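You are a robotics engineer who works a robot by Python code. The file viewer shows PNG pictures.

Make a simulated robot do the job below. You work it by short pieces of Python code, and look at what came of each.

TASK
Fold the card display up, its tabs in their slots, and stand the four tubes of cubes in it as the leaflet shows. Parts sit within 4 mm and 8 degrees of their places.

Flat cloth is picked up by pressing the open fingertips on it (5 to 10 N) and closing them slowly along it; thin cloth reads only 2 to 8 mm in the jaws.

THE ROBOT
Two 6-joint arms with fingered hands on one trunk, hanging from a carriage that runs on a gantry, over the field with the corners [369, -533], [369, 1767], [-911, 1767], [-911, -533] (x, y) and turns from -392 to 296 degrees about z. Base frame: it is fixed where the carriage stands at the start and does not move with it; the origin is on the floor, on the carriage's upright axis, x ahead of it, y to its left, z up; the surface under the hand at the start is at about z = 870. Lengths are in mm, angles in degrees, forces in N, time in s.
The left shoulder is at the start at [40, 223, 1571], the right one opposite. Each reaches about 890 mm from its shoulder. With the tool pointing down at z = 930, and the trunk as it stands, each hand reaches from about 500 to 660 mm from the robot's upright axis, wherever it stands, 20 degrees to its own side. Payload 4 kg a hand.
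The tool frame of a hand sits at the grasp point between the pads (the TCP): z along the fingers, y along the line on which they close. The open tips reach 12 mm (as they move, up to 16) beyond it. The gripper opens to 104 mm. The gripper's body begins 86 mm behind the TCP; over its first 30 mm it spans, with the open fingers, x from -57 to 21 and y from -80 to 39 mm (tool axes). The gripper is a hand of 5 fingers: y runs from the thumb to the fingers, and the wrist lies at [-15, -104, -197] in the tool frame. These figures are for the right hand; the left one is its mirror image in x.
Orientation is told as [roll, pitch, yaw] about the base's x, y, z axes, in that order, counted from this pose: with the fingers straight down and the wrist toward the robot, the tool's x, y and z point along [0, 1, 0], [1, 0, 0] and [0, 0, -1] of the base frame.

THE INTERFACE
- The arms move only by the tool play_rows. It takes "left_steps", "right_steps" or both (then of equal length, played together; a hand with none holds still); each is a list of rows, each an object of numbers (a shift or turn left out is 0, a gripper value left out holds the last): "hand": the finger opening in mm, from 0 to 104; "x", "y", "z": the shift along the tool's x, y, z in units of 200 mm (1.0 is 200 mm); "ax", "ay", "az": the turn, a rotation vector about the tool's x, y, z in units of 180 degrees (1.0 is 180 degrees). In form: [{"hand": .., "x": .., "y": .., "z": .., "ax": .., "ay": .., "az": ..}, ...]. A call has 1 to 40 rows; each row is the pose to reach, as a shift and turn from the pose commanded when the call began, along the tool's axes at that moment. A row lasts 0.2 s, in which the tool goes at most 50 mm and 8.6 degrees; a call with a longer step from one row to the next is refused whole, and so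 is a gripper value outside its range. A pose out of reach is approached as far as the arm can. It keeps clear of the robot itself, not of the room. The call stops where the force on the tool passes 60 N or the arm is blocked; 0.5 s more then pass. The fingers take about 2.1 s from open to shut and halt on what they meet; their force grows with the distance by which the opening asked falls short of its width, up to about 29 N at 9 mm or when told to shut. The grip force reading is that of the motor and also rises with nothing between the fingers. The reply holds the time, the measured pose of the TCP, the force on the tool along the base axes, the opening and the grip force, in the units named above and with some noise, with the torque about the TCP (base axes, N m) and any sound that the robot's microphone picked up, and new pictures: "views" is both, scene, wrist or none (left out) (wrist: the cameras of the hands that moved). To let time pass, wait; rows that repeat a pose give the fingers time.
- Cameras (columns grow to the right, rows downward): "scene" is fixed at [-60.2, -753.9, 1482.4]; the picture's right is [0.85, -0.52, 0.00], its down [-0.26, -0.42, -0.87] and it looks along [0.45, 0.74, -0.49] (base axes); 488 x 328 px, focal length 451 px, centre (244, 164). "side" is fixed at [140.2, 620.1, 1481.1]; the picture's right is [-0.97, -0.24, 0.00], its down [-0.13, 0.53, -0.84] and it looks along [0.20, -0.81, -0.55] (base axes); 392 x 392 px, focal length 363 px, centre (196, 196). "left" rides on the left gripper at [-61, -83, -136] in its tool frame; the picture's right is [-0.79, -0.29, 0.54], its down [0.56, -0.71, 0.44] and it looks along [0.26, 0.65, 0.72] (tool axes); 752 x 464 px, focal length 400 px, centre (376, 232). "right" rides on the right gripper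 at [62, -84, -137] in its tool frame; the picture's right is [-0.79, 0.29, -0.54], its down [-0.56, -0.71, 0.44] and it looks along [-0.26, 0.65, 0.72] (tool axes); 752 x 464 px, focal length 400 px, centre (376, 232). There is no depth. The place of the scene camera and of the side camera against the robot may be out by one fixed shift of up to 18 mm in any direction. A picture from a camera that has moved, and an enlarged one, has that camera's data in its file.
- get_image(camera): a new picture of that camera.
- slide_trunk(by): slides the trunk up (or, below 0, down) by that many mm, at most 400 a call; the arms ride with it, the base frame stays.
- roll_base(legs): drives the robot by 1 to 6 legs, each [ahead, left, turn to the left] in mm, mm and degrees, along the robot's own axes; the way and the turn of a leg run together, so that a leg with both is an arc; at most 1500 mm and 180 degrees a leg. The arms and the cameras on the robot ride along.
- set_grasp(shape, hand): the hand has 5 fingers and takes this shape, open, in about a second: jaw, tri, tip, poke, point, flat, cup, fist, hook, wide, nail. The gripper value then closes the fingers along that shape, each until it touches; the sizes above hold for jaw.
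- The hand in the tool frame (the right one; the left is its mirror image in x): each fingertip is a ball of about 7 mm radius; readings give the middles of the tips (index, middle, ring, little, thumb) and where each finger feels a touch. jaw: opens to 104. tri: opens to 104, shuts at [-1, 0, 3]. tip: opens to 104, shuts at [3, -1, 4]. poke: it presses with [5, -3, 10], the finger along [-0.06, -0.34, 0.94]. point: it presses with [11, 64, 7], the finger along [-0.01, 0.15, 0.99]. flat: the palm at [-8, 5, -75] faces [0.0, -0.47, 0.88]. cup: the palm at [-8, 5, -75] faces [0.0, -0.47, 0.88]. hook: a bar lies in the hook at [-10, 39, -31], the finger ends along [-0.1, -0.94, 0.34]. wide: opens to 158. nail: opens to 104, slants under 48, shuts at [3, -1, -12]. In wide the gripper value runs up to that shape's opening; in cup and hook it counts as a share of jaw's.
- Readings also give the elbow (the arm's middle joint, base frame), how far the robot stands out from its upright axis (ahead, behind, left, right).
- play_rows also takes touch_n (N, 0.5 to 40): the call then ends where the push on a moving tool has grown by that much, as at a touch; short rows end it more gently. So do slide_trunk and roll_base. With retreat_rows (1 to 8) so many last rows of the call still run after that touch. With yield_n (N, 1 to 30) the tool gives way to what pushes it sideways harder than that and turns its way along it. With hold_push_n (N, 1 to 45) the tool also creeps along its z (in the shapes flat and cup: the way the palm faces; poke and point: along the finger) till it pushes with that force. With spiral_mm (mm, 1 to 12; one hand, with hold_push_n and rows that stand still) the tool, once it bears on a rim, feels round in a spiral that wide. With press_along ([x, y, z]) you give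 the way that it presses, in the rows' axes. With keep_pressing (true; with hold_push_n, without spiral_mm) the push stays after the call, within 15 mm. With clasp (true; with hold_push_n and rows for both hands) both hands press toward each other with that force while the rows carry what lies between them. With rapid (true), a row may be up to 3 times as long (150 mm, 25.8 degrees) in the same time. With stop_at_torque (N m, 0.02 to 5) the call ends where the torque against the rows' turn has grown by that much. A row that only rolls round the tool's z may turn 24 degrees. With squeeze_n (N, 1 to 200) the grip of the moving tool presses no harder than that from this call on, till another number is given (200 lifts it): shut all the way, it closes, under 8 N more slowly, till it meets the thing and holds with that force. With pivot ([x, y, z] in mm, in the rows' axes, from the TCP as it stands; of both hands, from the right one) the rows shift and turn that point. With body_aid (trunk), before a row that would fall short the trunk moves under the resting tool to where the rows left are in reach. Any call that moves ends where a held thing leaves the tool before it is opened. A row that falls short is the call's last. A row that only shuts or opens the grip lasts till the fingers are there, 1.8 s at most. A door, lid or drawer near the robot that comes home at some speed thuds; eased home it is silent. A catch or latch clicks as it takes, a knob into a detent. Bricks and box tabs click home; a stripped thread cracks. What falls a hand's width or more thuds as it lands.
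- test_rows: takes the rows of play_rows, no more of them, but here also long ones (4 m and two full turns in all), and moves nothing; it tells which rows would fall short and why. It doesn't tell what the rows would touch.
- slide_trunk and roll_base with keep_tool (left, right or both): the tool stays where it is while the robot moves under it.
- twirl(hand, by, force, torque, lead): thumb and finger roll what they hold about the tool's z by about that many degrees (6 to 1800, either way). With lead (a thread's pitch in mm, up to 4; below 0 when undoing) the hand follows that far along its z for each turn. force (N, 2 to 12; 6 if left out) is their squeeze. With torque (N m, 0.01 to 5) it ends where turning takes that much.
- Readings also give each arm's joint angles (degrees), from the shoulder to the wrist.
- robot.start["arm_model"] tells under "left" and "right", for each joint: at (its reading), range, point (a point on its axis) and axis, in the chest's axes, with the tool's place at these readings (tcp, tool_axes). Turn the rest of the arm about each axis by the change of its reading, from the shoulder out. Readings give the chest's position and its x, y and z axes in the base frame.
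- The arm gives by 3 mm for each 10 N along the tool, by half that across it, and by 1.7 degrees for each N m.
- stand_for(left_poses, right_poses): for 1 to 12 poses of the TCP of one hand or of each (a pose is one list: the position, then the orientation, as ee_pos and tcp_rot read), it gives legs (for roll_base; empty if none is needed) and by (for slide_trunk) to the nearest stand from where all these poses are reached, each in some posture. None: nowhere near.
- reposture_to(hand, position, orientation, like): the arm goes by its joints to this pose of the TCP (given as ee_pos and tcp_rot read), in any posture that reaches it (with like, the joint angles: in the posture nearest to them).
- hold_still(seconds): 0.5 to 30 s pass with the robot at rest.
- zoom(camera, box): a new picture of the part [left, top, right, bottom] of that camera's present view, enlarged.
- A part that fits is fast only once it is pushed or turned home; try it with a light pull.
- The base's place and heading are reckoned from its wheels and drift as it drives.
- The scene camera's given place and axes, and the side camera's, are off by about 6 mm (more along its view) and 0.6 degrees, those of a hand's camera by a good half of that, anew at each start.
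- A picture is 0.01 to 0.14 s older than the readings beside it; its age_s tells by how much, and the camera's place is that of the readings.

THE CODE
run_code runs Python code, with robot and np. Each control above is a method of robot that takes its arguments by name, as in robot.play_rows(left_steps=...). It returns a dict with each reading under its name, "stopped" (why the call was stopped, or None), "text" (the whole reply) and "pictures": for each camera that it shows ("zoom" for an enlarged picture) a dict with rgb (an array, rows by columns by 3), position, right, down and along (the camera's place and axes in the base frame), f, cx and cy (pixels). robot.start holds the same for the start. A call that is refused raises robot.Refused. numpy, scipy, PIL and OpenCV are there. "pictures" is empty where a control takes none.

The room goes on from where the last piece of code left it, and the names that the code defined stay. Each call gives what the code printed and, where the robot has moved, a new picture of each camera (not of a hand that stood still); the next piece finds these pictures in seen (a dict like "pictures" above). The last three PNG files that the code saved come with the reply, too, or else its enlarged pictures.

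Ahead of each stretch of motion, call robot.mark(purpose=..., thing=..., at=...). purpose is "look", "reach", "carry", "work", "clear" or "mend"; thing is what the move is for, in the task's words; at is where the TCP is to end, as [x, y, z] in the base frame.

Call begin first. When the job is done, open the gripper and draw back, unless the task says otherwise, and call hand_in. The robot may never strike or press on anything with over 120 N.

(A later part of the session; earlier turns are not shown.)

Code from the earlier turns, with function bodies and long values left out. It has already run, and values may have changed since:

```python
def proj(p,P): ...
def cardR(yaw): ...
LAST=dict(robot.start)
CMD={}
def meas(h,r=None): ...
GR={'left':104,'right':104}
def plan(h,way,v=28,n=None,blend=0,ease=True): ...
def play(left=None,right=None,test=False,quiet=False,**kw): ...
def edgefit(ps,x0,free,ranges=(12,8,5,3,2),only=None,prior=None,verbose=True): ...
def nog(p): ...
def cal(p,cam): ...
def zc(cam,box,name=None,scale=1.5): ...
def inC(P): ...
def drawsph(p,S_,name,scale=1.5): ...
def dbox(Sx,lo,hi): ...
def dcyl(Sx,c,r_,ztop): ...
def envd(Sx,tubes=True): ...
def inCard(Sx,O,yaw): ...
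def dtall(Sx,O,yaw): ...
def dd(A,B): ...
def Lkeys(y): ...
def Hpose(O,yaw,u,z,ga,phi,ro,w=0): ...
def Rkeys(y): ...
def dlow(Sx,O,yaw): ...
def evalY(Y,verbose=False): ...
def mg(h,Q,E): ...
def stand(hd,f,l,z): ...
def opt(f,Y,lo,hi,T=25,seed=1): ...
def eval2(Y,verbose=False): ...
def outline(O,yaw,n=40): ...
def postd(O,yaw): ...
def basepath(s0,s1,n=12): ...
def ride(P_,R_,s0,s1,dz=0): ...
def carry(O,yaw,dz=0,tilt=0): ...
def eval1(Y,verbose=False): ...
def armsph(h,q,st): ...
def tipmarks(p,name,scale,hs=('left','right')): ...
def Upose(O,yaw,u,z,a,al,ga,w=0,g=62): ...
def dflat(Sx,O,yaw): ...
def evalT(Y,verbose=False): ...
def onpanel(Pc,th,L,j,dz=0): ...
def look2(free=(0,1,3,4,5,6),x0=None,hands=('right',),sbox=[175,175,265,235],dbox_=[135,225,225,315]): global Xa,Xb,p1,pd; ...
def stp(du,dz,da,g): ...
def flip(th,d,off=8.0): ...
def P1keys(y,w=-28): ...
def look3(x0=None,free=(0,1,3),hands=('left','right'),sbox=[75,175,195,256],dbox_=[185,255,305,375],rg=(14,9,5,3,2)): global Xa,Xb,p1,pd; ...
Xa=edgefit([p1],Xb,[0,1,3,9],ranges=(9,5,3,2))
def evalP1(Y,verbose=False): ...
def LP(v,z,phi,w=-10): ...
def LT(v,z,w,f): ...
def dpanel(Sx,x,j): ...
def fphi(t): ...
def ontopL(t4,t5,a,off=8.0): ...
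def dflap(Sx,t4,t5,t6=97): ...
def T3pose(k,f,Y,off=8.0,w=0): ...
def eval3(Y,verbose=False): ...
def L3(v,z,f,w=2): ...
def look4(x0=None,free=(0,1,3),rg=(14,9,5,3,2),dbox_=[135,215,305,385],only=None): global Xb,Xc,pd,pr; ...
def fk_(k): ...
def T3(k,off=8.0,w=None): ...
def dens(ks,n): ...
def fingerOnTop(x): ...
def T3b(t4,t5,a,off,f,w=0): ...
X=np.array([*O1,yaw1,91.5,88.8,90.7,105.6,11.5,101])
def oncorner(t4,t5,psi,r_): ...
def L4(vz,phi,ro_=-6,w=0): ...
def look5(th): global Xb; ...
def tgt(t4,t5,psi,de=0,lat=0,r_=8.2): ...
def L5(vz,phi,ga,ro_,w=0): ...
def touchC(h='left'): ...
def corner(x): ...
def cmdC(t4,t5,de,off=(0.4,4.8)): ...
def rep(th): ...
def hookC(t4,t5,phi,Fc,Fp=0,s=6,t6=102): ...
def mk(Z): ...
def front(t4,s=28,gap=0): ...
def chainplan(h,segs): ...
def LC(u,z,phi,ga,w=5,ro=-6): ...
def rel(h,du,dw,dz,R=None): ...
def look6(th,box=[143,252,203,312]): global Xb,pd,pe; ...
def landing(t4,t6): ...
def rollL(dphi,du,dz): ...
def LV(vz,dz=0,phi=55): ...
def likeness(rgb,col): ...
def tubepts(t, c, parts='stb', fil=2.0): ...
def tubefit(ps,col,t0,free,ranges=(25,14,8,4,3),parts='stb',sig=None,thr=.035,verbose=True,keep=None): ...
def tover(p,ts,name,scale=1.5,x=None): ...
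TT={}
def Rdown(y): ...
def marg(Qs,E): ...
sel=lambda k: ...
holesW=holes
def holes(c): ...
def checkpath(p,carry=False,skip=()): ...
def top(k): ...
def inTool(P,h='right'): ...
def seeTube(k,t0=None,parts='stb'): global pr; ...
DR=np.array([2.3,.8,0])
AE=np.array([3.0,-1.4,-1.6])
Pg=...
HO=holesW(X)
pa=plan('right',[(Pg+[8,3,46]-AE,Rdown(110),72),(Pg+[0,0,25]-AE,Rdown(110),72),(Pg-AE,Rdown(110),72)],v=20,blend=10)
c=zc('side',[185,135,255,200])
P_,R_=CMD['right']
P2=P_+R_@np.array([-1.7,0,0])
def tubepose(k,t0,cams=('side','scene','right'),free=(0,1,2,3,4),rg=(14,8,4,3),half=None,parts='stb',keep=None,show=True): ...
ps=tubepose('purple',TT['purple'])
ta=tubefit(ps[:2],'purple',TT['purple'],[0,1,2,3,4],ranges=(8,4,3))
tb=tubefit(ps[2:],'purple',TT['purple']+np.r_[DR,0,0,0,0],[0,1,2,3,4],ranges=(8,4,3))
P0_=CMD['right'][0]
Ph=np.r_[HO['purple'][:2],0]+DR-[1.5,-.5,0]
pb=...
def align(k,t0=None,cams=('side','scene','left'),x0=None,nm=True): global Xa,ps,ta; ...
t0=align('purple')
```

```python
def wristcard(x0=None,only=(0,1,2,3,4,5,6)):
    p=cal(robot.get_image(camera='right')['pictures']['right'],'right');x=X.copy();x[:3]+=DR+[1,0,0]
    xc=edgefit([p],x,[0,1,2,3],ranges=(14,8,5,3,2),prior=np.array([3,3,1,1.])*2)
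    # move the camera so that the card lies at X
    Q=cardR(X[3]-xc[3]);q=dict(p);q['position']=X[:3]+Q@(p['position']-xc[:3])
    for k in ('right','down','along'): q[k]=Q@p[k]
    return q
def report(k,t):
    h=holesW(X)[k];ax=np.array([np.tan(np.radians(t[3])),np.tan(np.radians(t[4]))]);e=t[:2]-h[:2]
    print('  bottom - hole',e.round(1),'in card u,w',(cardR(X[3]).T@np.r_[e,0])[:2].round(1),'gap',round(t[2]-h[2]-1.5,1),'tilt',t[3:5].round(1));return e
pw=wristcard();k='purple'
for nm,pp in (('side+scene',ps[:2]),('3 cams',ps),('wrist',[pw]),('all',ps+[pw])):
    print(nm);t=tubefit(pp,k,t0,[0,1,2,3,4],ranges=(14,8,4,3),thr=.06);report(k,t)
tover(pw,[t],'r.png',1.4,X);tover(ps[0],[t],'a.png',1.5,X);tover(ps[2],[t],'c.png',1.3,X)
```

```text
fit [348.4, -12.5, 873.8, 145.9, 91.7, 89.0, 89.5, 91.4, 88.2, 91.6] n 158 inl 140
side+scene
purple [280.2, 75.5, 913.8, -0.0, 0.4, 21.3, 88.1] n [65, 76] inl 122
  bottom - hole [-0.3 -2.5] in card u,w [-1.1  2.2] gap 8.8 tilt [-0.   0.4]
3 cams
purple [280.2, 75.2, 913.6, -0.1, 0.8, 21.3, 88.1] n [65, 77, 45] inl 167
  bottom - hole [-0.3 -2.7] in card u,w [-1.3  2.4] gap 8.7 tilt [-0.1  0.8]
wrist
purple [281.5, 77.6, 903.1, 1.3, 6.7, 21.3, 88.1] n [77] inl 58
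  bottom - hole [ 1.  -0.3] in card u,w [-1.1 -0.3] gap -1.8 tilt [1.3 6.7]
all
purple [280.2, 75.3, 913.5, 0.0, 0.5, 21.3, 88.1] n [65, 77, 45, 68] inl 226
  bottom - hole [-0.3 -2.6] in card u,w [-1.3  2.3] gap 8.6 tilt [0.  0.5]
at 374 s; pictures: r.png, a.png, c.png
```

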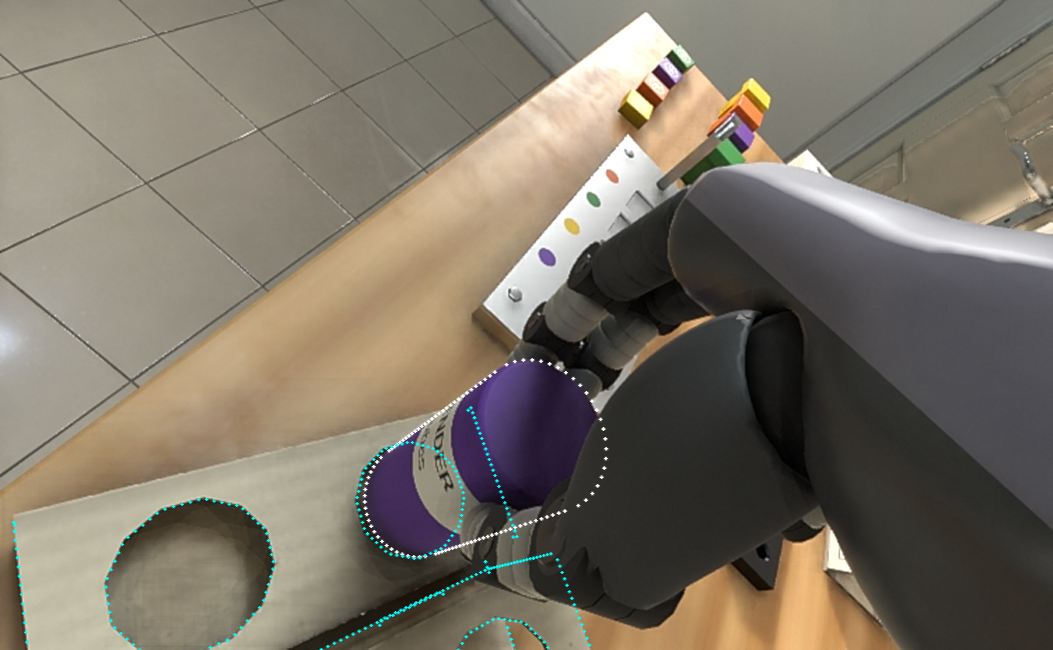

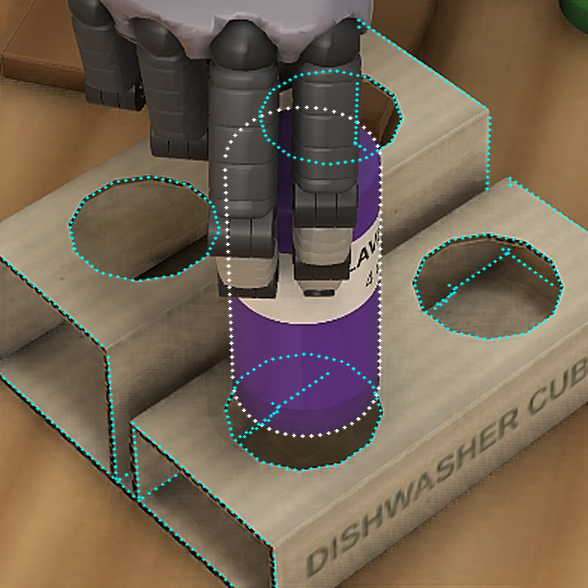

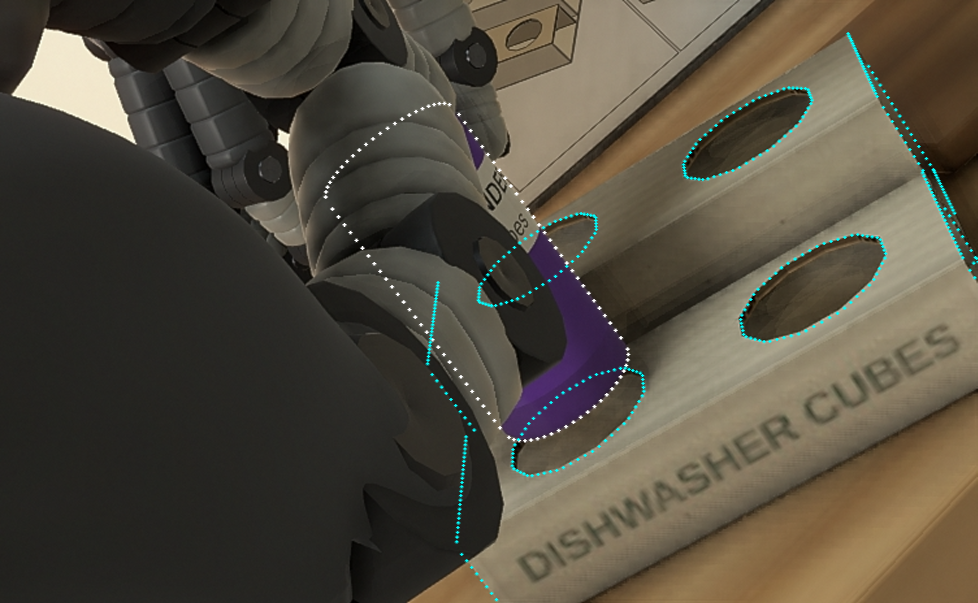

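```python
print(CMD, LAST.keys() if hasattr(LAST,'keys') else LAST)
print(TT, HO, DR, AE)
k='purple'
t0=align(k); pw=wristcard(); t=tubefit(ps+[pw],k,t0,[0,1,2,3,4],ranges=(14,8,4,3),thr=.06); e=report(k,t)
```

```text
{'left': (array([ -42.8,  203.2, 1042.3]), array([[ 0.5,  0.7,  0.4],
       [ 0.8, -0.4, -0.3],
       [-0.1,  0.5, -0.9]])), 'right': (array([281.3,  79.3, 988. ]), array([[-1. , -0.2,  0. ],
       [-0.2,  1. ,  0. ],
       [ 0. ,  0. , -1. ]]))} dict_keys(['stopped', 'text', 'time_s', 'left_ee_pos', 'left_tcp_rot', 'left_ft_force', 'left_moment', 'left_gripper_width', 'left_finger_force', 'left_shape', 'left_fingertips', 'left_joint angles', 'left_elbow', 'right_ee_pos', 'right_tcp_rot', 'right_ft_force', 'right_moment', 'right_gripper_width', 'right_finger_force', 'right_shape', 'right_fingertips', 'right_joint angles', 'right_elbow', 'trunk travel left (down, up)', 'robot x, y, heading', 'stands out', 'chest position', 'chest axes', 'pictures', 'arm_model', "left joints allow a turn about the tool's z of", "right joints allow a turn about the tool's z of", 'stopped in row 5 (left hand)', 'left_still pressing with', 'right_touch', 'heard', 'cut short', 'right_still pressing with', 'left_touch', 'left_mean force', 'right_mean force'])
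{'orange': array([ 485.5, -228.8,  870.4,    0. ,    0. ,   21.3,   88.1]), 'yellow': array([ 420.8, -243.6,  882.4,    0. ,    0. ,   21.3,   88.1]), 'purple': array([ 302.1, -361.9,  870.7,    0. ,    0. ,   21.3,   88.1]), 'green': array([ 225.1, -175.5,  870.6,    0. ,    0. ,   21.3,   88.1])} {'purple': array([280.5,  78. , 903.4]), 'yellow': array([237.7,  14.6, 903.4]), 'green': array([340.3,  37.6, 926. ]), 'orange': array([297.6, -25.7, 926. ])} [2.3 0.8 0. ] [ 3.  -1.4 -1.6]
side card shift [ 0.2 -0.1]
scene card shift [-0.2  0.4]
left card shift [ 0.7 -0.9]
fit [348.4, -12.5, 873.9, 145.9, 91.7, 89.0, 89.5, 91.4, 88.2, 91.6] n 156 inl 136
purple [280.2, 75.3, 913.5, 0.1, 0.4, 21.3, 88.1] n [65, 77, 45, 68] inl 226
  bottom - hole [-0.3 -2.6] in card u,w [-1.2  2.3] gap 8.6 tilt [0.1 0.4]
at 374 s; pictures: 609_zoom.png, 611_zoom.png, 613_zoom.png
```

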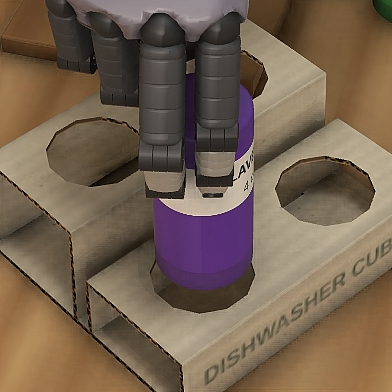

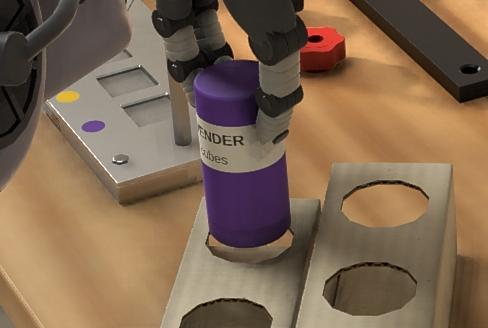

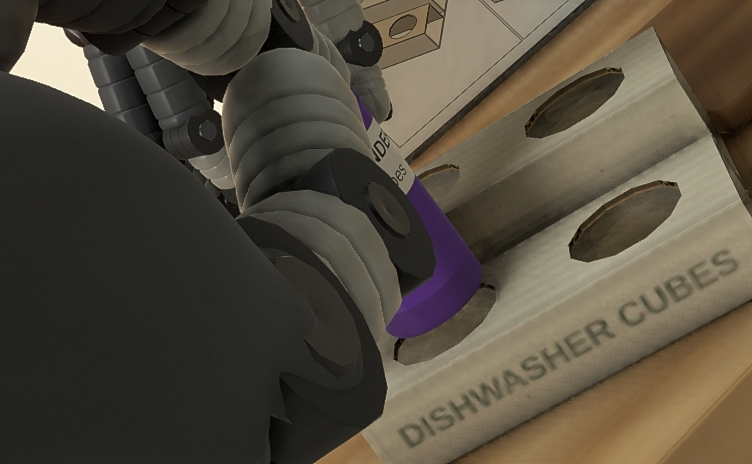

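```python
robot.mark(purpose='carry',thing='purple tube',at=[284.2,81.4,947])
P,R=CMD['right']
p=plan('right',[(P+[0.3,2.6,-6],R,20)],n=3)
p=p+[p[-1]]
r=play(right=p)
t0=align(k); pw=wristcard(); t=tubefit(ps+[pw],k,t0,[0,1,2,3,4],ranges=(14,8,4,3),thr=.06); e=report(k,t)
```

```text
right off target [ 0.4  1.6 -1.2] 0.3
t 375.1 stopped: None
  right [282.0, 83.5, 980.8] [-0.1, 0.2, 100.2] F [-0.2, -0.3, -1.2] M [-0.01, -0.03, -0.01] w 35.8 gf 9.9 q [13.3, 8.4, 0.0, 83.2, 39.3, -76.4, -58.9]
  | right_touch: [[7.3, 20.3, 4.2], [-8.4, 19.1, 4.4], -, -, [0.9, -21.6, 3.1]]
  | right joints allow a turn about the tool's z of: [80.0, -80.0]
  | robot x, y, heading: [-251.8, -97.6, 44.2]
  | chest position: [-248.7, -100.5, 1528.7]
side card shift [ 0.2 -0.1]
scene card shift [-0.2  0.4]
left card shift [ 0.4 -0.8]
fit [347.8, -12.8, 873.1, 146.1, 91.7, 89.0, 89.5, 91.4, 88.2, 91.6] n 140 inl 119
purple [279.2, 79.0, 907.2, 0.2, 0.5, 21.3, 88.1] n [65, 77, 45, 67] inl 219
  bottom - hole [-1.3  1. ] in card u,w [ 1.7 -0.1] gap 2.2 tilt [0.2 0.5]
at 375 s; pictures: scene, right, side, 617_zoom.png, 619_zoom.png, 621_zoom.png
```

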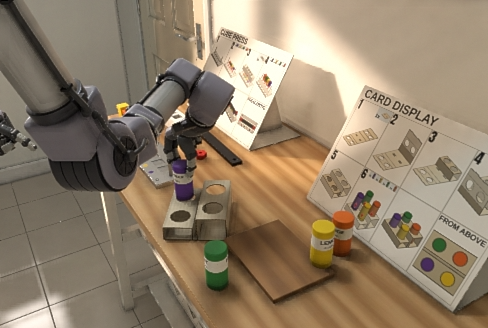

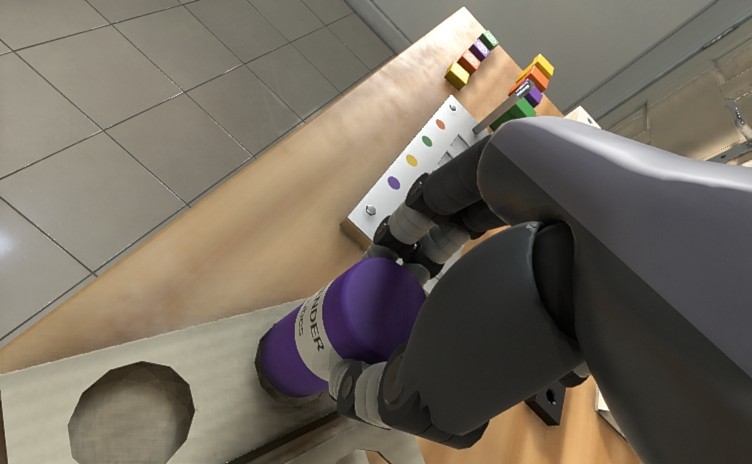

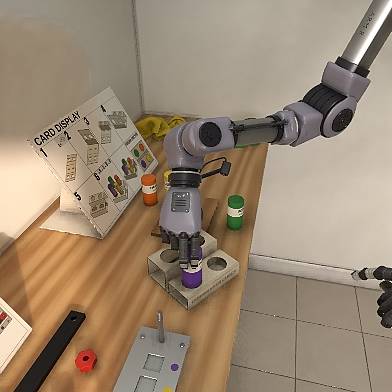

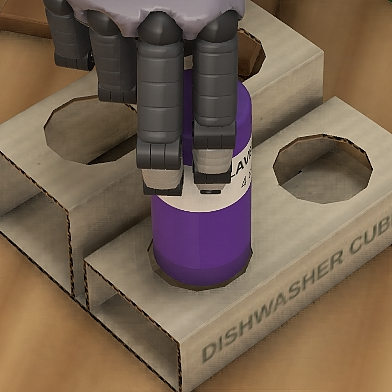

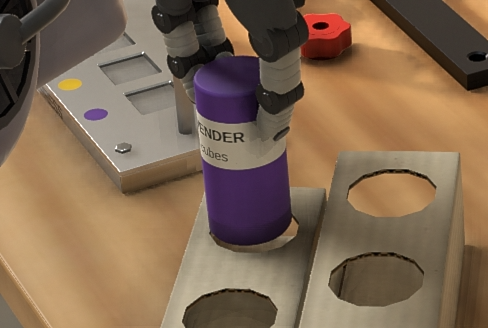

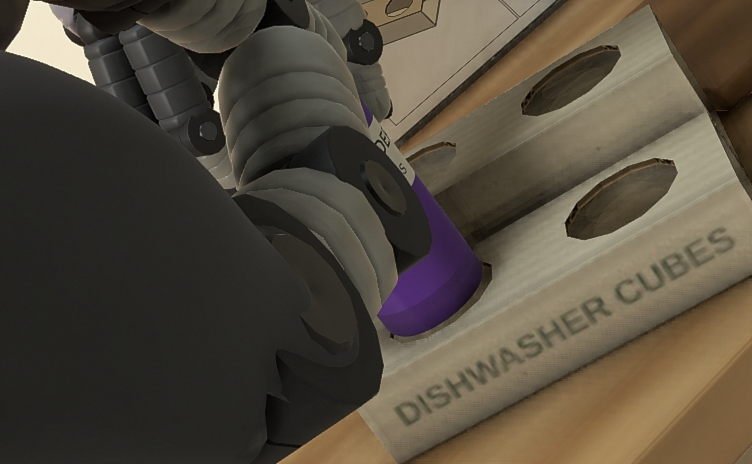

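```python
P,R=CMD['right']
p=[(P+[1.4,-1.0,-1],R,20),(P+[1.4,-1.0,-2.5],R,20),(P+[1.4,-1.0,-4],R,20)]
r=play(right=p,touch_n=2.0)
t0=align(k); pw=wristcard(); t=tubefit(ps+[pw],k,t0,[0,1,2,3,4],ranges=(14,8,4,3),thr=.06); e=report(k,t)
```

```text
right off target [ 1.5 -0.7 -0.5] 0.3
t 376.0 stopped: None
  right [284.5, 80.2, 977.5] [-0.1, 0.2, 100.2] F [0.0, 0.4, -0.6] M [0.0, -0.02, -0.03] w 35.8 gf 10.3 q [13.5, 8.6, 0.0, 82.4, 39.7, -75.9, -59.4]
  | right_touch: [[6.9, 20.1, 3.5], [-7.5, 17.8, 4.5], -, -, [1.3, -22.3, 3.0]]
  | right joints allow a turn about the tool's z of: [90.0, -80.0]
  | robot x, y, heading: [-251.8, -97.6, 44.2]
  | chest position: [-248.7, -100.5, 1528.7]
side card shift [ 0.2 -0.1]
scene card shift [-0.2  0.5]
left card shift [ 0.7 -0.9]
fit [348.2, -12.8, 873.8, 146.0, 91.7, 89.0, 89.5, 91.4, 88.2, 91.6] n 148 inl 126
purple [281.3, 77.4, 903.9, 0.2, 0.6, 21.3, 88.1] n [66, 77, 48, 67] inl 230
  bottom - hole [ 0.8 -0.6] in card u,w [-1.   0.1] gap -1.1 tilt [0.2 0.6]
at 376 s; pictures: scene, right, side, 626_zoom.png, 628_zoom.png, 630_zoom.png
```

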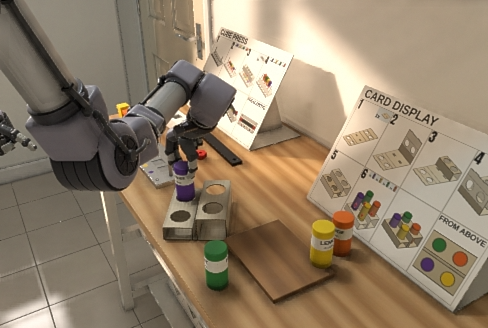

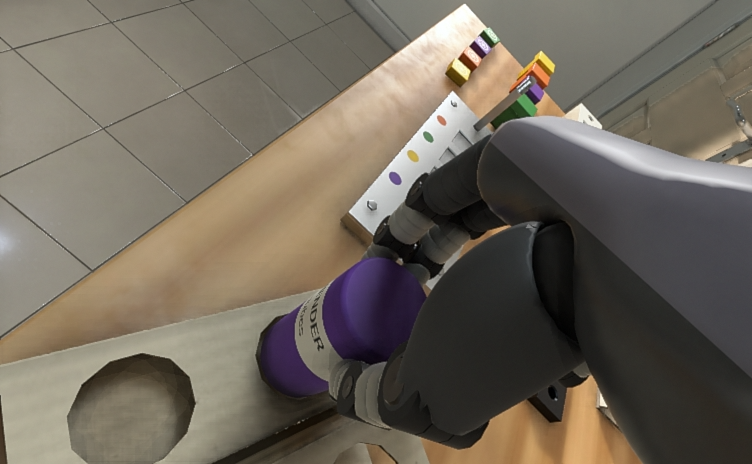

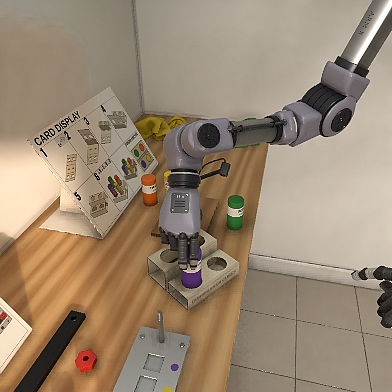

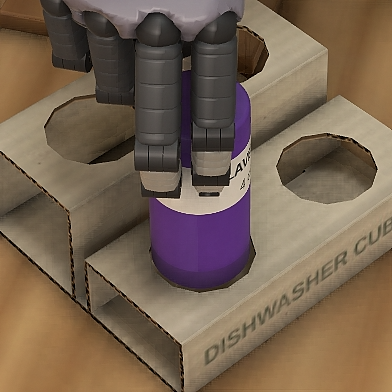

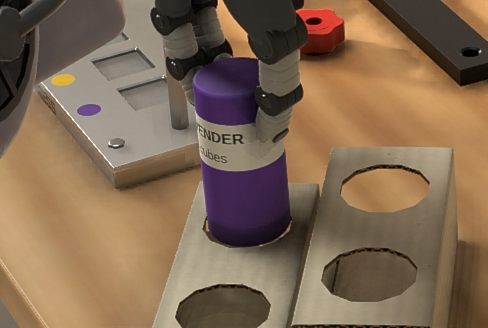

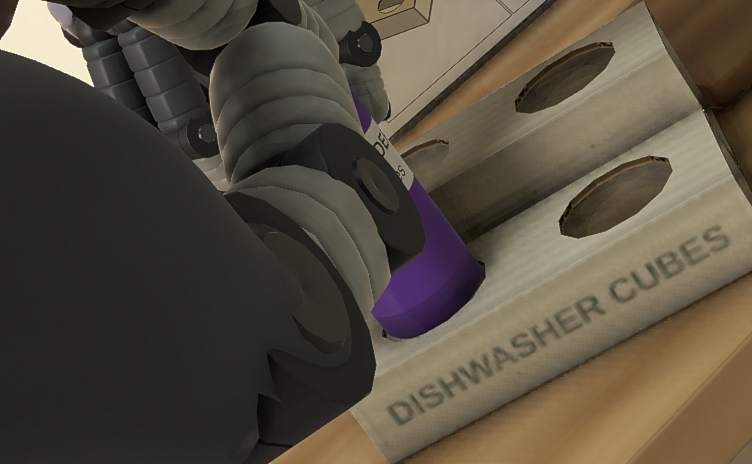

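```python
P,R=CMD['right']
zs=[3,6,10,14,18,22,25,28,30,31.5,33]
p=[(P+[-0.3*min(z/10,1),0.1*min(z/10,1),-z],R,20) for z in zs]
r=play(right=p,touch_n=2.5)
print(r['text'][:600])
t0=align(k); t=tubefit(ps,k,t0,[0,1,2,3,4],ranges=(8,4,3),thr=.06); e=report(k,t)
```

```text
right off target [1.  0.7 3.3] 0.3
t 378.9 stopped: stopped in row 11 (right hand): the force on the tool changed by as much as was asked; the commanded pose now lies on the row's line, as far along as the tool got
  right [283.7, 81.7, 948.3] [-0.2, 0.2, 100.2] F [-0.1, -0.2, 0.9] M [0.05, 0.01, -0.01] w 35.8 gf 10.0 q [14.4, 8.0, 0.0, 75.7, 40.1, -71.5, -63.3]
  | right_touch: [[6.2, 19.7, 4.2], [-8.6, 17.8, 3.5], -, -, [1.3, -22.3, 3.4]]
  | right joints allow a turn about the tool's z of: [100.0, -60.0]
  | robot x, y, heading: [-251.8, -97.6, 44.2]
  | chest position: [-248.6, -100.5, 1528.7]
  | stopped in row 11 (right hand): the force on the tool changed by as much as was asked; the commanded pose now lies on the row's line, as far along as the tool got
time_s: 378.9
left_ee_pos: [-42.7, 203.1, 1042.3]
left_tcp_rot: [-3.7, -30.8, -30.4]
left_ft_force: [-0.6, 0.1, 1.0]
left_moment: [0.0, 0.02, 0.01]
left_gripper_width: 0.0
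left_finger_force: 0.1
left_shape: point
left_fingertips: [[-10.6, 63.2, 0.0], [9.3, -6.7, -57.3], [26.0, -9.4, -62.8], [42.3, -11.2, -67.3], [-18.1, 30.3, -26.9]]
left_joint angles: [-8.9, 2.9, 0.0, 109.8, 68.4, -82.3, -71.6]
left_elbow: [-404.2, 82.3, 1184.4]
right_ee_pos: [283.7, 81.7, 948.3]
right_tcp_rot: [-0.2, 0.2, 100.2]
right_ft_force: [-0.1, -0.2, 0.9]
right_moment: [0.05, 0.01, -0.01]
right_gripper_width: 35.8
rig
side card shift [0.2 0. ]
scene card shift [-0.3  0.4]
left card shift [ 0.6 -0.9]
purple [280.9, 78.3, 873.1, 0.1, 0.6, 21.3, 88.1] n [28, 45, 24] inl 75
  bottom - hole [0.5 0.4] in card u,w [-0.2 -0.5] gap -31.8 tilt [0.1 0.6]
at 379 s; pictures: scene, right, side, 635_zoom.png, 637_zoom.png, 639_zoom.png
```

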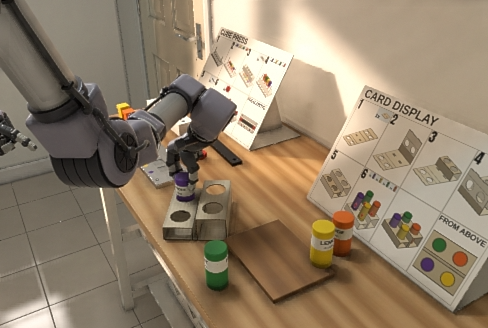

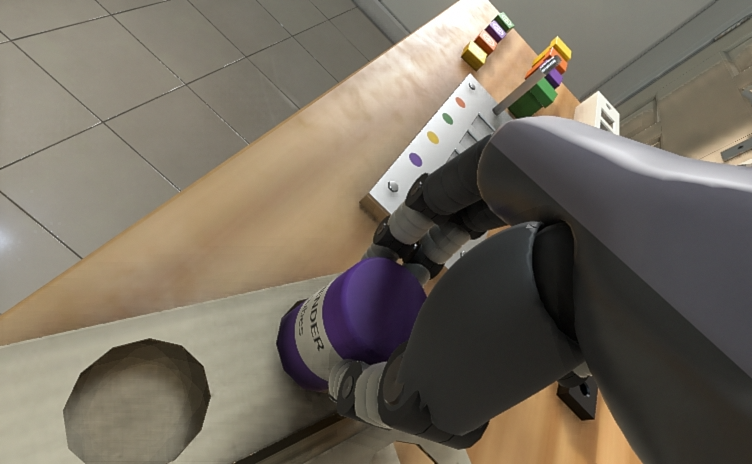

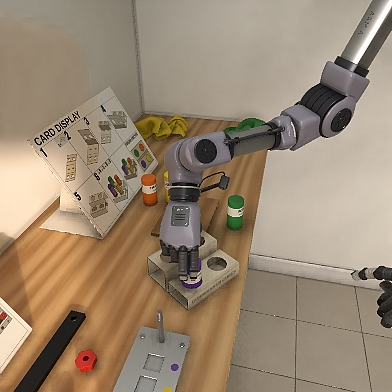

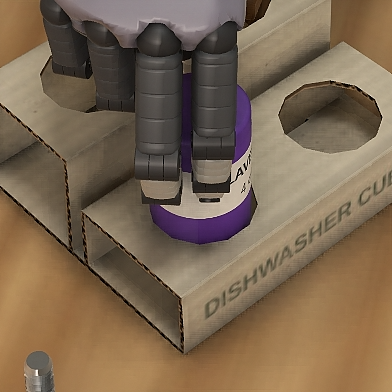

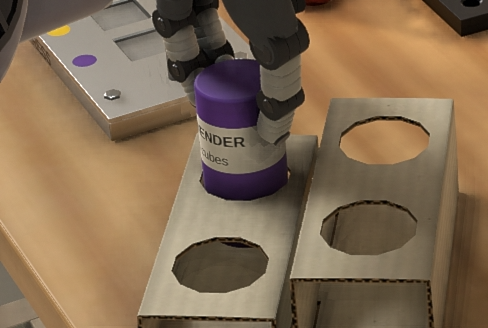

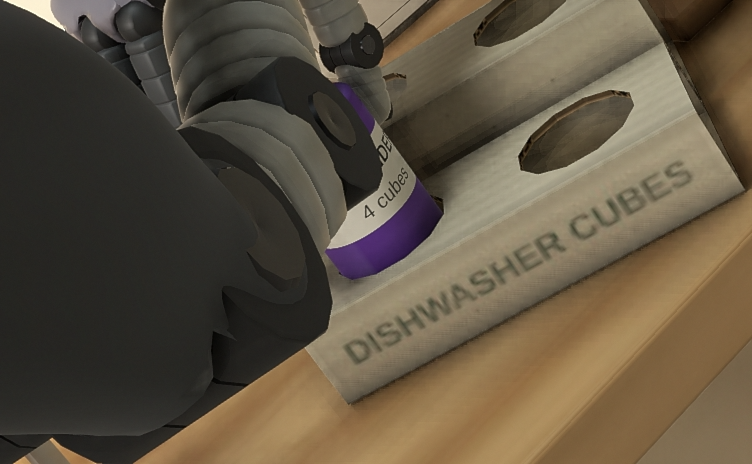

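```python
for kk in ['yellow','green','orange']:
    pp=tubepose(kk,TT[kk],cams=('side','scene'),half=70)
    tt=tubefit(pp,kk,TT[kk].copy(),[0,1],ranges=(10,6,4,3))
    print(kk,(tt-TT[kk])[:3].round(1))
```

```text
yellow [420.7, -243.7, 882.4, 0.0, 0.0, 21.3, 88.1] n [36, 93] inl 113
yellow [-0.1 -0.1  0. ]
green [225.1, -175.7, 870.6, 0.0, 0.0, 21.3, 88.1] n [104, 108] inl 201
green [ 0.  -0.2  0. ]
orange [485.5, -228.9, 870.4, 0.0, 0.0, 21.3, 88.1] n [93, 71] inl 156
orange [ 0.  -0.1  0. ]
at 379 s; pictures: 648_zoom.png, 650_zoom.png, 652_zoom.png
```

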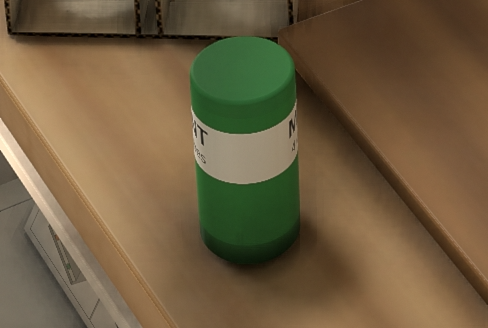

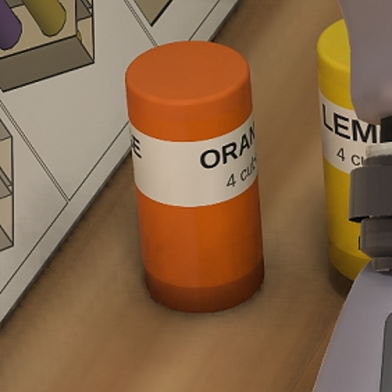

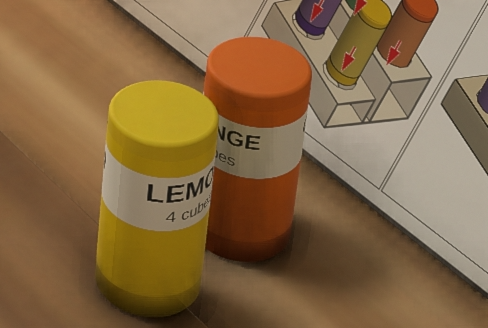

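```python
print(LAST['right_fingertips'])
P,R=CMD['right']
k='yellow'
G=np.r_[TT[k][:2],top(k)-15]+DR-np.array([1.5,-0.5,-1.2])
Ry=Rdown(90)
way=[(P+[0,0,50],R,62),(P+[20,-45,66],R,66),(G+[-15,35,58],Ry,72),(G+[0,0,42],Ry,72)]
g0=GR['right'];GR['right']=62
p2=plan('right',way,v=32,blend=14);GR['right']=g0
p=[(P,R,62)]+p2
print(np.array([q[0] for q in p]).round())
Q=checkpath(p);play(right=p,test=True);
```

```text
[[8.3, 23.5, 3.7], [-10.4, 21.7, 3.0], [-26.8, -4.7, -66.0], [-43.0, -7.1, -70.1], [0.7, -26.5, 2.4]]
[[ 284.   82.  948.]
 [ 284.   82.  956.]
 [ 284.   82.  976.]
 [ 288.   73. 1001.]
 [ 300.   45. 1011.]
 [ 313.   16. 1014.]
 [ 325.  -14. 1014.]
 [ 338.  -44. 1014.]
 [ 350.  -74. 1014.]
 [ 363. -104. 1014.]
 [ 376. -134. 1014.]
 [ 388. -164. 1014.]
 [ 401. -194. 1014.]
 [ 413. -221. 1008.]
 [ 419. -237. 1001.]
 [ 422. -242.  998.]]
rows 16 joint margins [62. 19. 52. 72. 35. 96.] ik err 0.1 max step 5.8 end q [ -1.  53.  69.  92. -63. -76.]
every row is in reach
right fingertips at the last pose, as now bent (base frame): [[413.0, -220.0, 992.0], [431.0, -222.0, 992.0], [448.0, -249.0, 1061.0], [464.0, -251.0, 1065.0], [421.0, -271.0, 992.0]]
at 379 s; pictures: scene, side
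```

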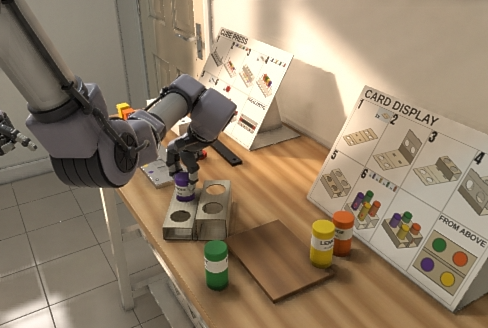

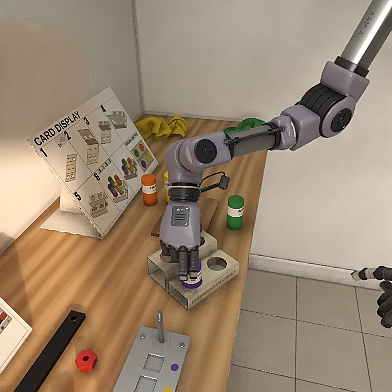

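```python
P,R=CMD['right']
robot.mark(purpose='clear',thing='purple tube',at=(P+[0,0,46]).round().tolist())
p=[(P,R,62),(P+[0,0,6],R,62),(P+[0,0,24],R,62),(P+[0,0,46],R,62)]
r=play(right=p)
robot.mark(purpose='reach',thing='yellow tube',at=G.round().tolist())
way=[(P+[20,-45,64],R,66),(G+[-15,35,58],Ry,72),(G+[0,0,42],Ry,72)]
p=plan('right',way,v=32,blend=14)
r=play(right=p+[p[-1]])
t,t3=seeTube('yellow',np.r_[TT['yellow'][:3]+DR,TT['yellow'][3:]])
```

```text
right off target [ 0.5 -1.7 -2.2] 0.1
t 382.1 stopped: None
  right [284.2, 80.0, 992.1] [-0.1, 0.2, 100.2] F [0.5, -1.1, -0.2] M [-0.02, 0.02, -0.02] w 61.5 gf 0.0 q [13.3, 8.8, 0.0, 85.1, 39.4, -77.9, -57.7]
  | right joints allow a turn about the tool's z of: [80.0, -90.0]
  | robot x, y, heading: [-251.8, -97.6, 44.2]
  | chest position: [-248.7, -100.4, 1528.7]
right off target [ 1.9 -0.  -3.4] 0.5
t 385.3 stopped: None
  right [423.5, -242.3, 994.8] [0.1, -0.4, 90.2] F [-0.3, -0.5, -0.6] M [-0.02, -0.02, 0.02] w 70.9 gf 0.0 q [-0.3, 52.6, 0.0, 67.0, 92.6, -63.5, -77.9]
  | right joints allow a turn about the tool's z of: [230.0, -40.0]
  | robot x, y, heading: [-251.8, -97.6, 44.2]
  | chest position: [-248.7, -100.5, 1528.7]
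yellow [422.4, -244.6, 882.4, 0.0, 0.0, 21.3, 88.1] n [96] inl 69
yellow [422.1, -245.0, 883.3, 0.0, 0.0, 21.3, 88.1] n [96] inl 73
tool [  0.9  -3.  112.3] [  1.2  -3.5 111.4]
at 385 s; pictures: scene, right, side, r.png
```

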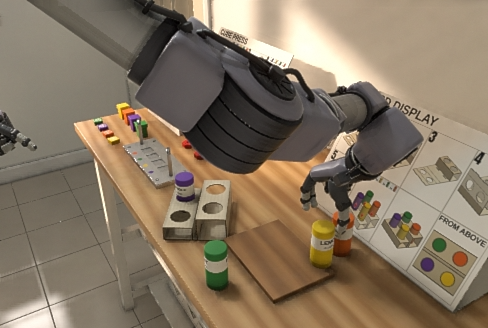

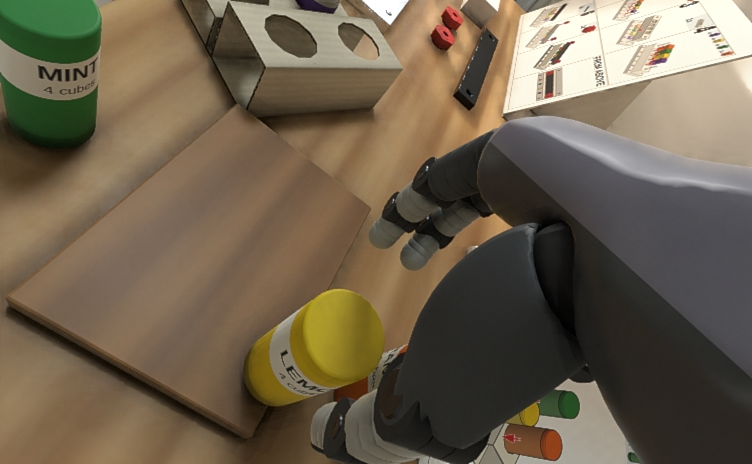

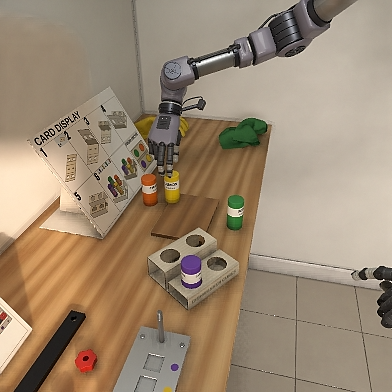

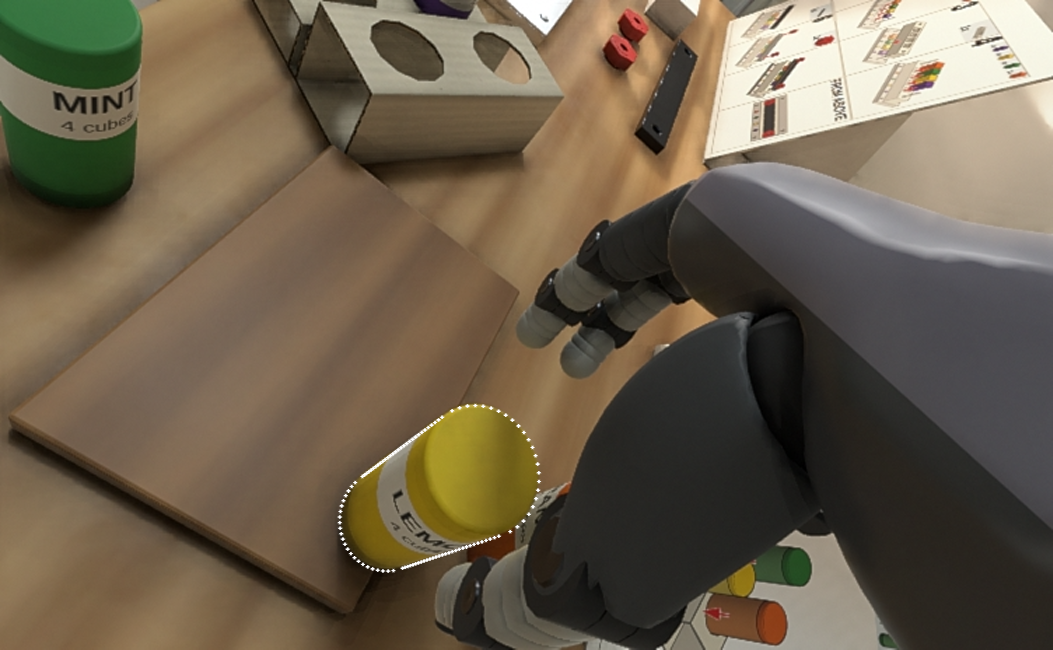

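```python
P,R=CMD['right']
d=R@np.array([1.7,-2.0,38.5])
p=plan('right',[(P+[d[0],d[1],-14],R,72),(P+d,R,72)],v=14)
r=play(right=p+[p[-1]],touch_n=4)
t,t3=seeTube('yellow',t)
```

```text
right off target [-1.4 -1.6 -3.5] 0.4
t 387.3 stopped: None
  right [418.5, -245.9, 956.2] [0.1, -0.4, 90.1] F [-1.0, -0.5, 0.3] M [0.0, 0.01, 0.01] w 70.9 gf 0.2 q [4.9, 47.4, 0.0, 57.3, 89.3, -64.8, -84.9]
  | right joints allow a turn about the tool's z of: [210.0, -20.0]
  | robot x, y, heading: [-251.8, -97.6, 44.2]
  | chest position: [-248.7, -100.5, 1528.7]
yellow [423.6, -244.4, 882.4, 0.0, 0.0, 21.3, 88.1] n [79] inl 56
yellow [423.2, -245.1, 883.8, 0.0, 0.0, 21.3, 88.1] n [78] inl 63
tool [-5.3  0.9 73.8] [-4.9  0.3 72.4]
at 387 s; pictures: scene, right, side, r.png
```

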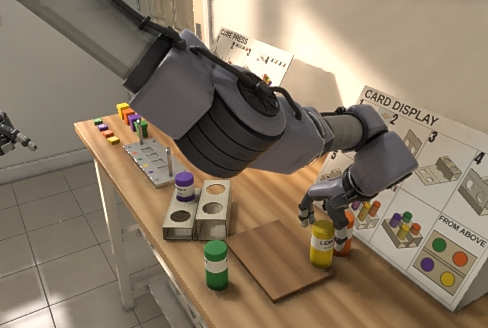

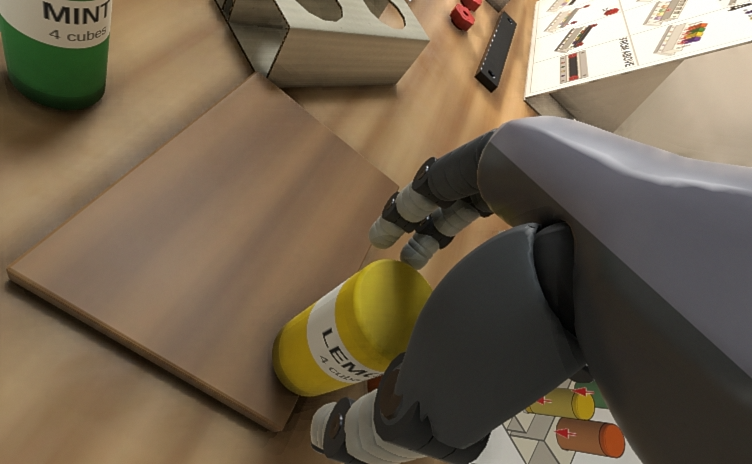

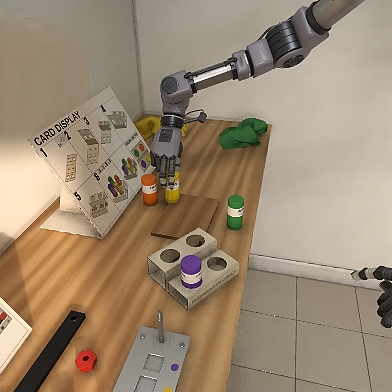

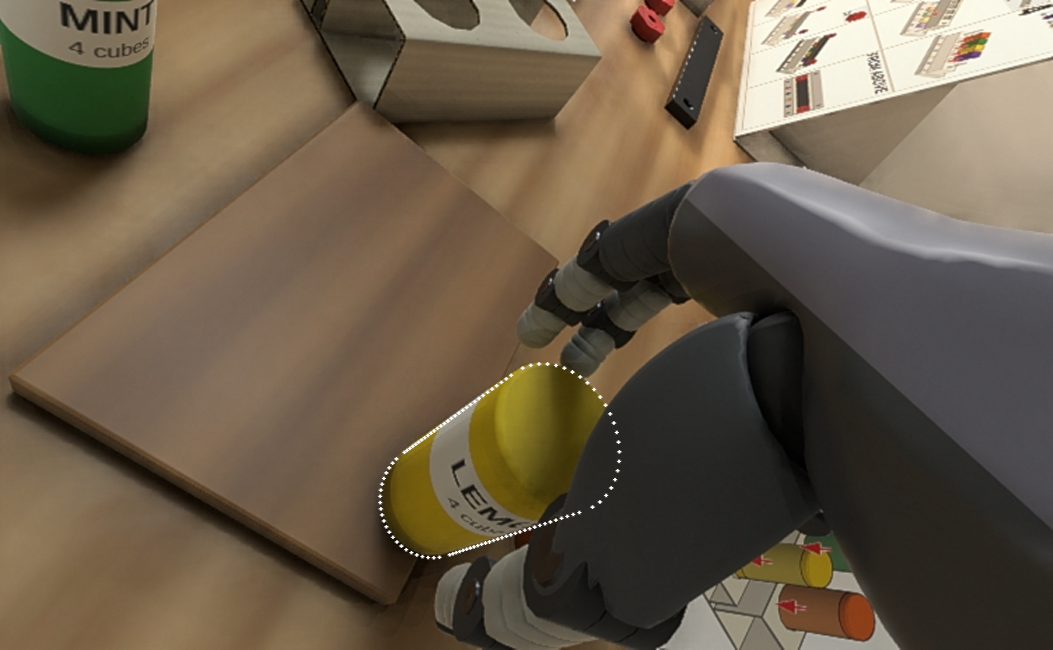

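```python
P,R=CMD['right']
p=[(P+[1.4,0.4,0],R,64),(P+[2.4,0.8,0],R,58),(P+[2.4,0.8,0],R,58)]
r=play(right=p)
t,t3=seeTube('yellow',t)
```

```text
right off target [-1.2 -0.8 -3.2] 0.2
t 388.4 stopped: None
  right [421.1, -244.3, 956.5] [0.1, -0.2, 90.1] F [0.0, 0.1, 0.2] M [0.03, 0.02, 0.01] w 57.8 gf 0.0 q [6.0, 47.1, 0.0, 56.2, 88.7, -65.2, -85.4]
  | right joints allow a turn about the tool's z of: [210.0, -20.0]
  | robot x, y, heading: [-251.8, -97.6, 44.2]
  | chest position: [-248.7, -100.5, 1528.7]
yellow [423.2, -243.0, 882.4, 0.0, 0.0, 21.3, 88.1] n [77] inl 44
yellow [422.8, -243.8, 883.4, 0.0, 0.0, 21.3, 88.1] n [75] inl 52
tool [-2.2  1.1 74.1] [-1.9  0.3 73.1]
at 388 s; pictures: scene, right, side, r.png
```

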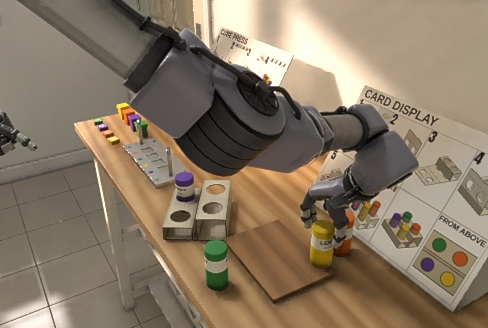

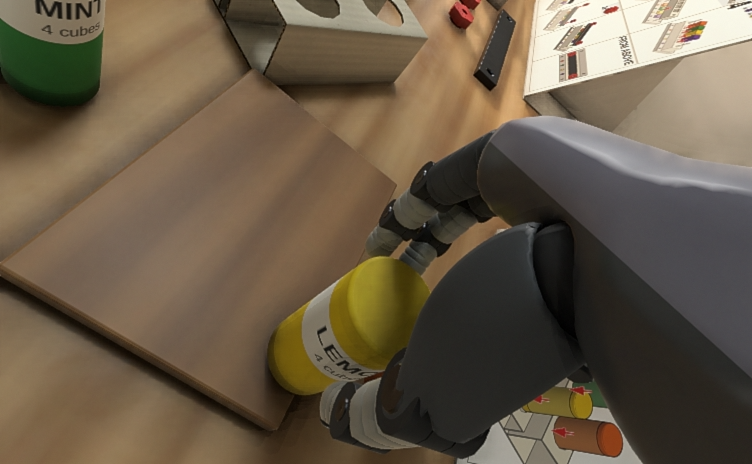

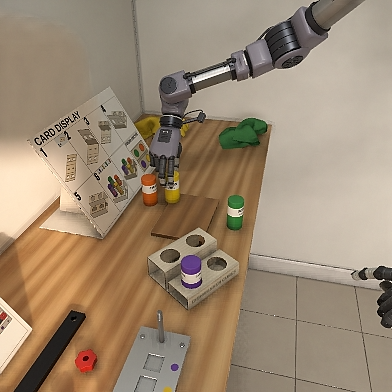

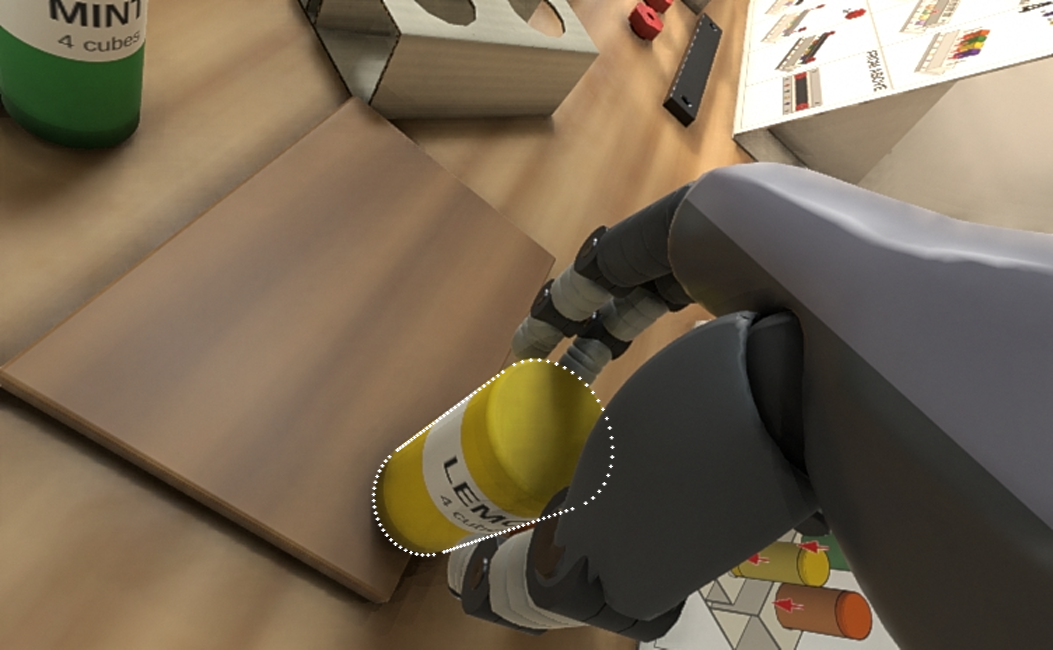

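```python
P,R=CMD['right']
P2=P+[0.9,0.9,0]
r=play(right=[(P2,R,52),(P2,R,20),(P2,R,20),(P2,R,20)],squeeze_n=10)
t,t3=seeTube('yellow',t)
# carry path
H=holesW(X)['yellow'];Rp=Rdown(105)
Tp=np.r_[H[:2]+DR[:2]+[-0.5,0.5],H[2]+1.5+74+11]
P,R=CMD['right']
way=[(P+[0,0,34],R,20),(P+[-40,22,62],R,20),(np.r_[Tp[:2]+[25,-95],1022],Rp,20),(np.r_[Tp[:2]+[2,-10],1012],Rp,20),(Tp,Rp,20)]
p=plan('right',way,v=30,blend=12)
print(np.array([q[0] for q in p]).round())
Q=checkpath(p)
```

```text
right off target [-1.7 -0.1 -1.5] 0.2
t 390.4 stopped: None
  right [421.5, -242.7, 958.2] [0.1, -0.2, 90.1] F [0.2, 0.0, 0.2] M [0.01, -0.01, 0.0] w 35.9 gf 9.9 q [6.0, 47.1, 0.0, 56.3, 88.6, -65.2, -85.2]
  | left_mean force: [-0.15, 0.04, -0.16]
  | right_mean force: [-0.13, 0.4, -0.35]
  | right_touch: [[7.8, 20.9, 3.6], [-8.2, 19.6, 4.3], -, -, [-0.1, -20.6, 3.4]]
  | right joints allow a turn about the tool's z of: [210.0, -20.0]
  | robot x, y, heading: [-251.8, -97.6, 44.2]
  | chest position: [-248.7, -100.5, 1528.7]
yellow [422.7, -244.5, 882.4, 0.0, 0.0, 21.3, 88.1] n [69] inl 47
yellow [422.1, -245.5, 884.7, 0.0, 0.0, 21.3, 88.1] n [69] inl 54
tool [-1.4 -2.  75.7] [-0.7 -3.1 73.5]
[[ 423. -243.  967.]
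 [ 423. -242.  985.]
 [ 406. -233. 1006.]
 [ 384. -220. 1020.]
 [ 364. -197. 1022.]
 [ 344. -174. 1022.]
 [ 324. -150. 1022.]
 [ 305. -127. 1022.]
 [ 285. -104. 1022.]
 [ 266.  -80. 1022.]
 [ 257.  -51. 1019.]
 [ 249.  -22. 1015.]
 [ 242.    5. 1009.]
 [ 240.   14.  995.]
 [ 240.   16.  990.]]
rows 15 joint margins [52. 25. 37. 70. 34. 90.] ik err 0.1 max step 10.9 end q [  1.  14.  99.  46. -80. -59.]
at 390 s; pictures: scene, right, side, r.png
```

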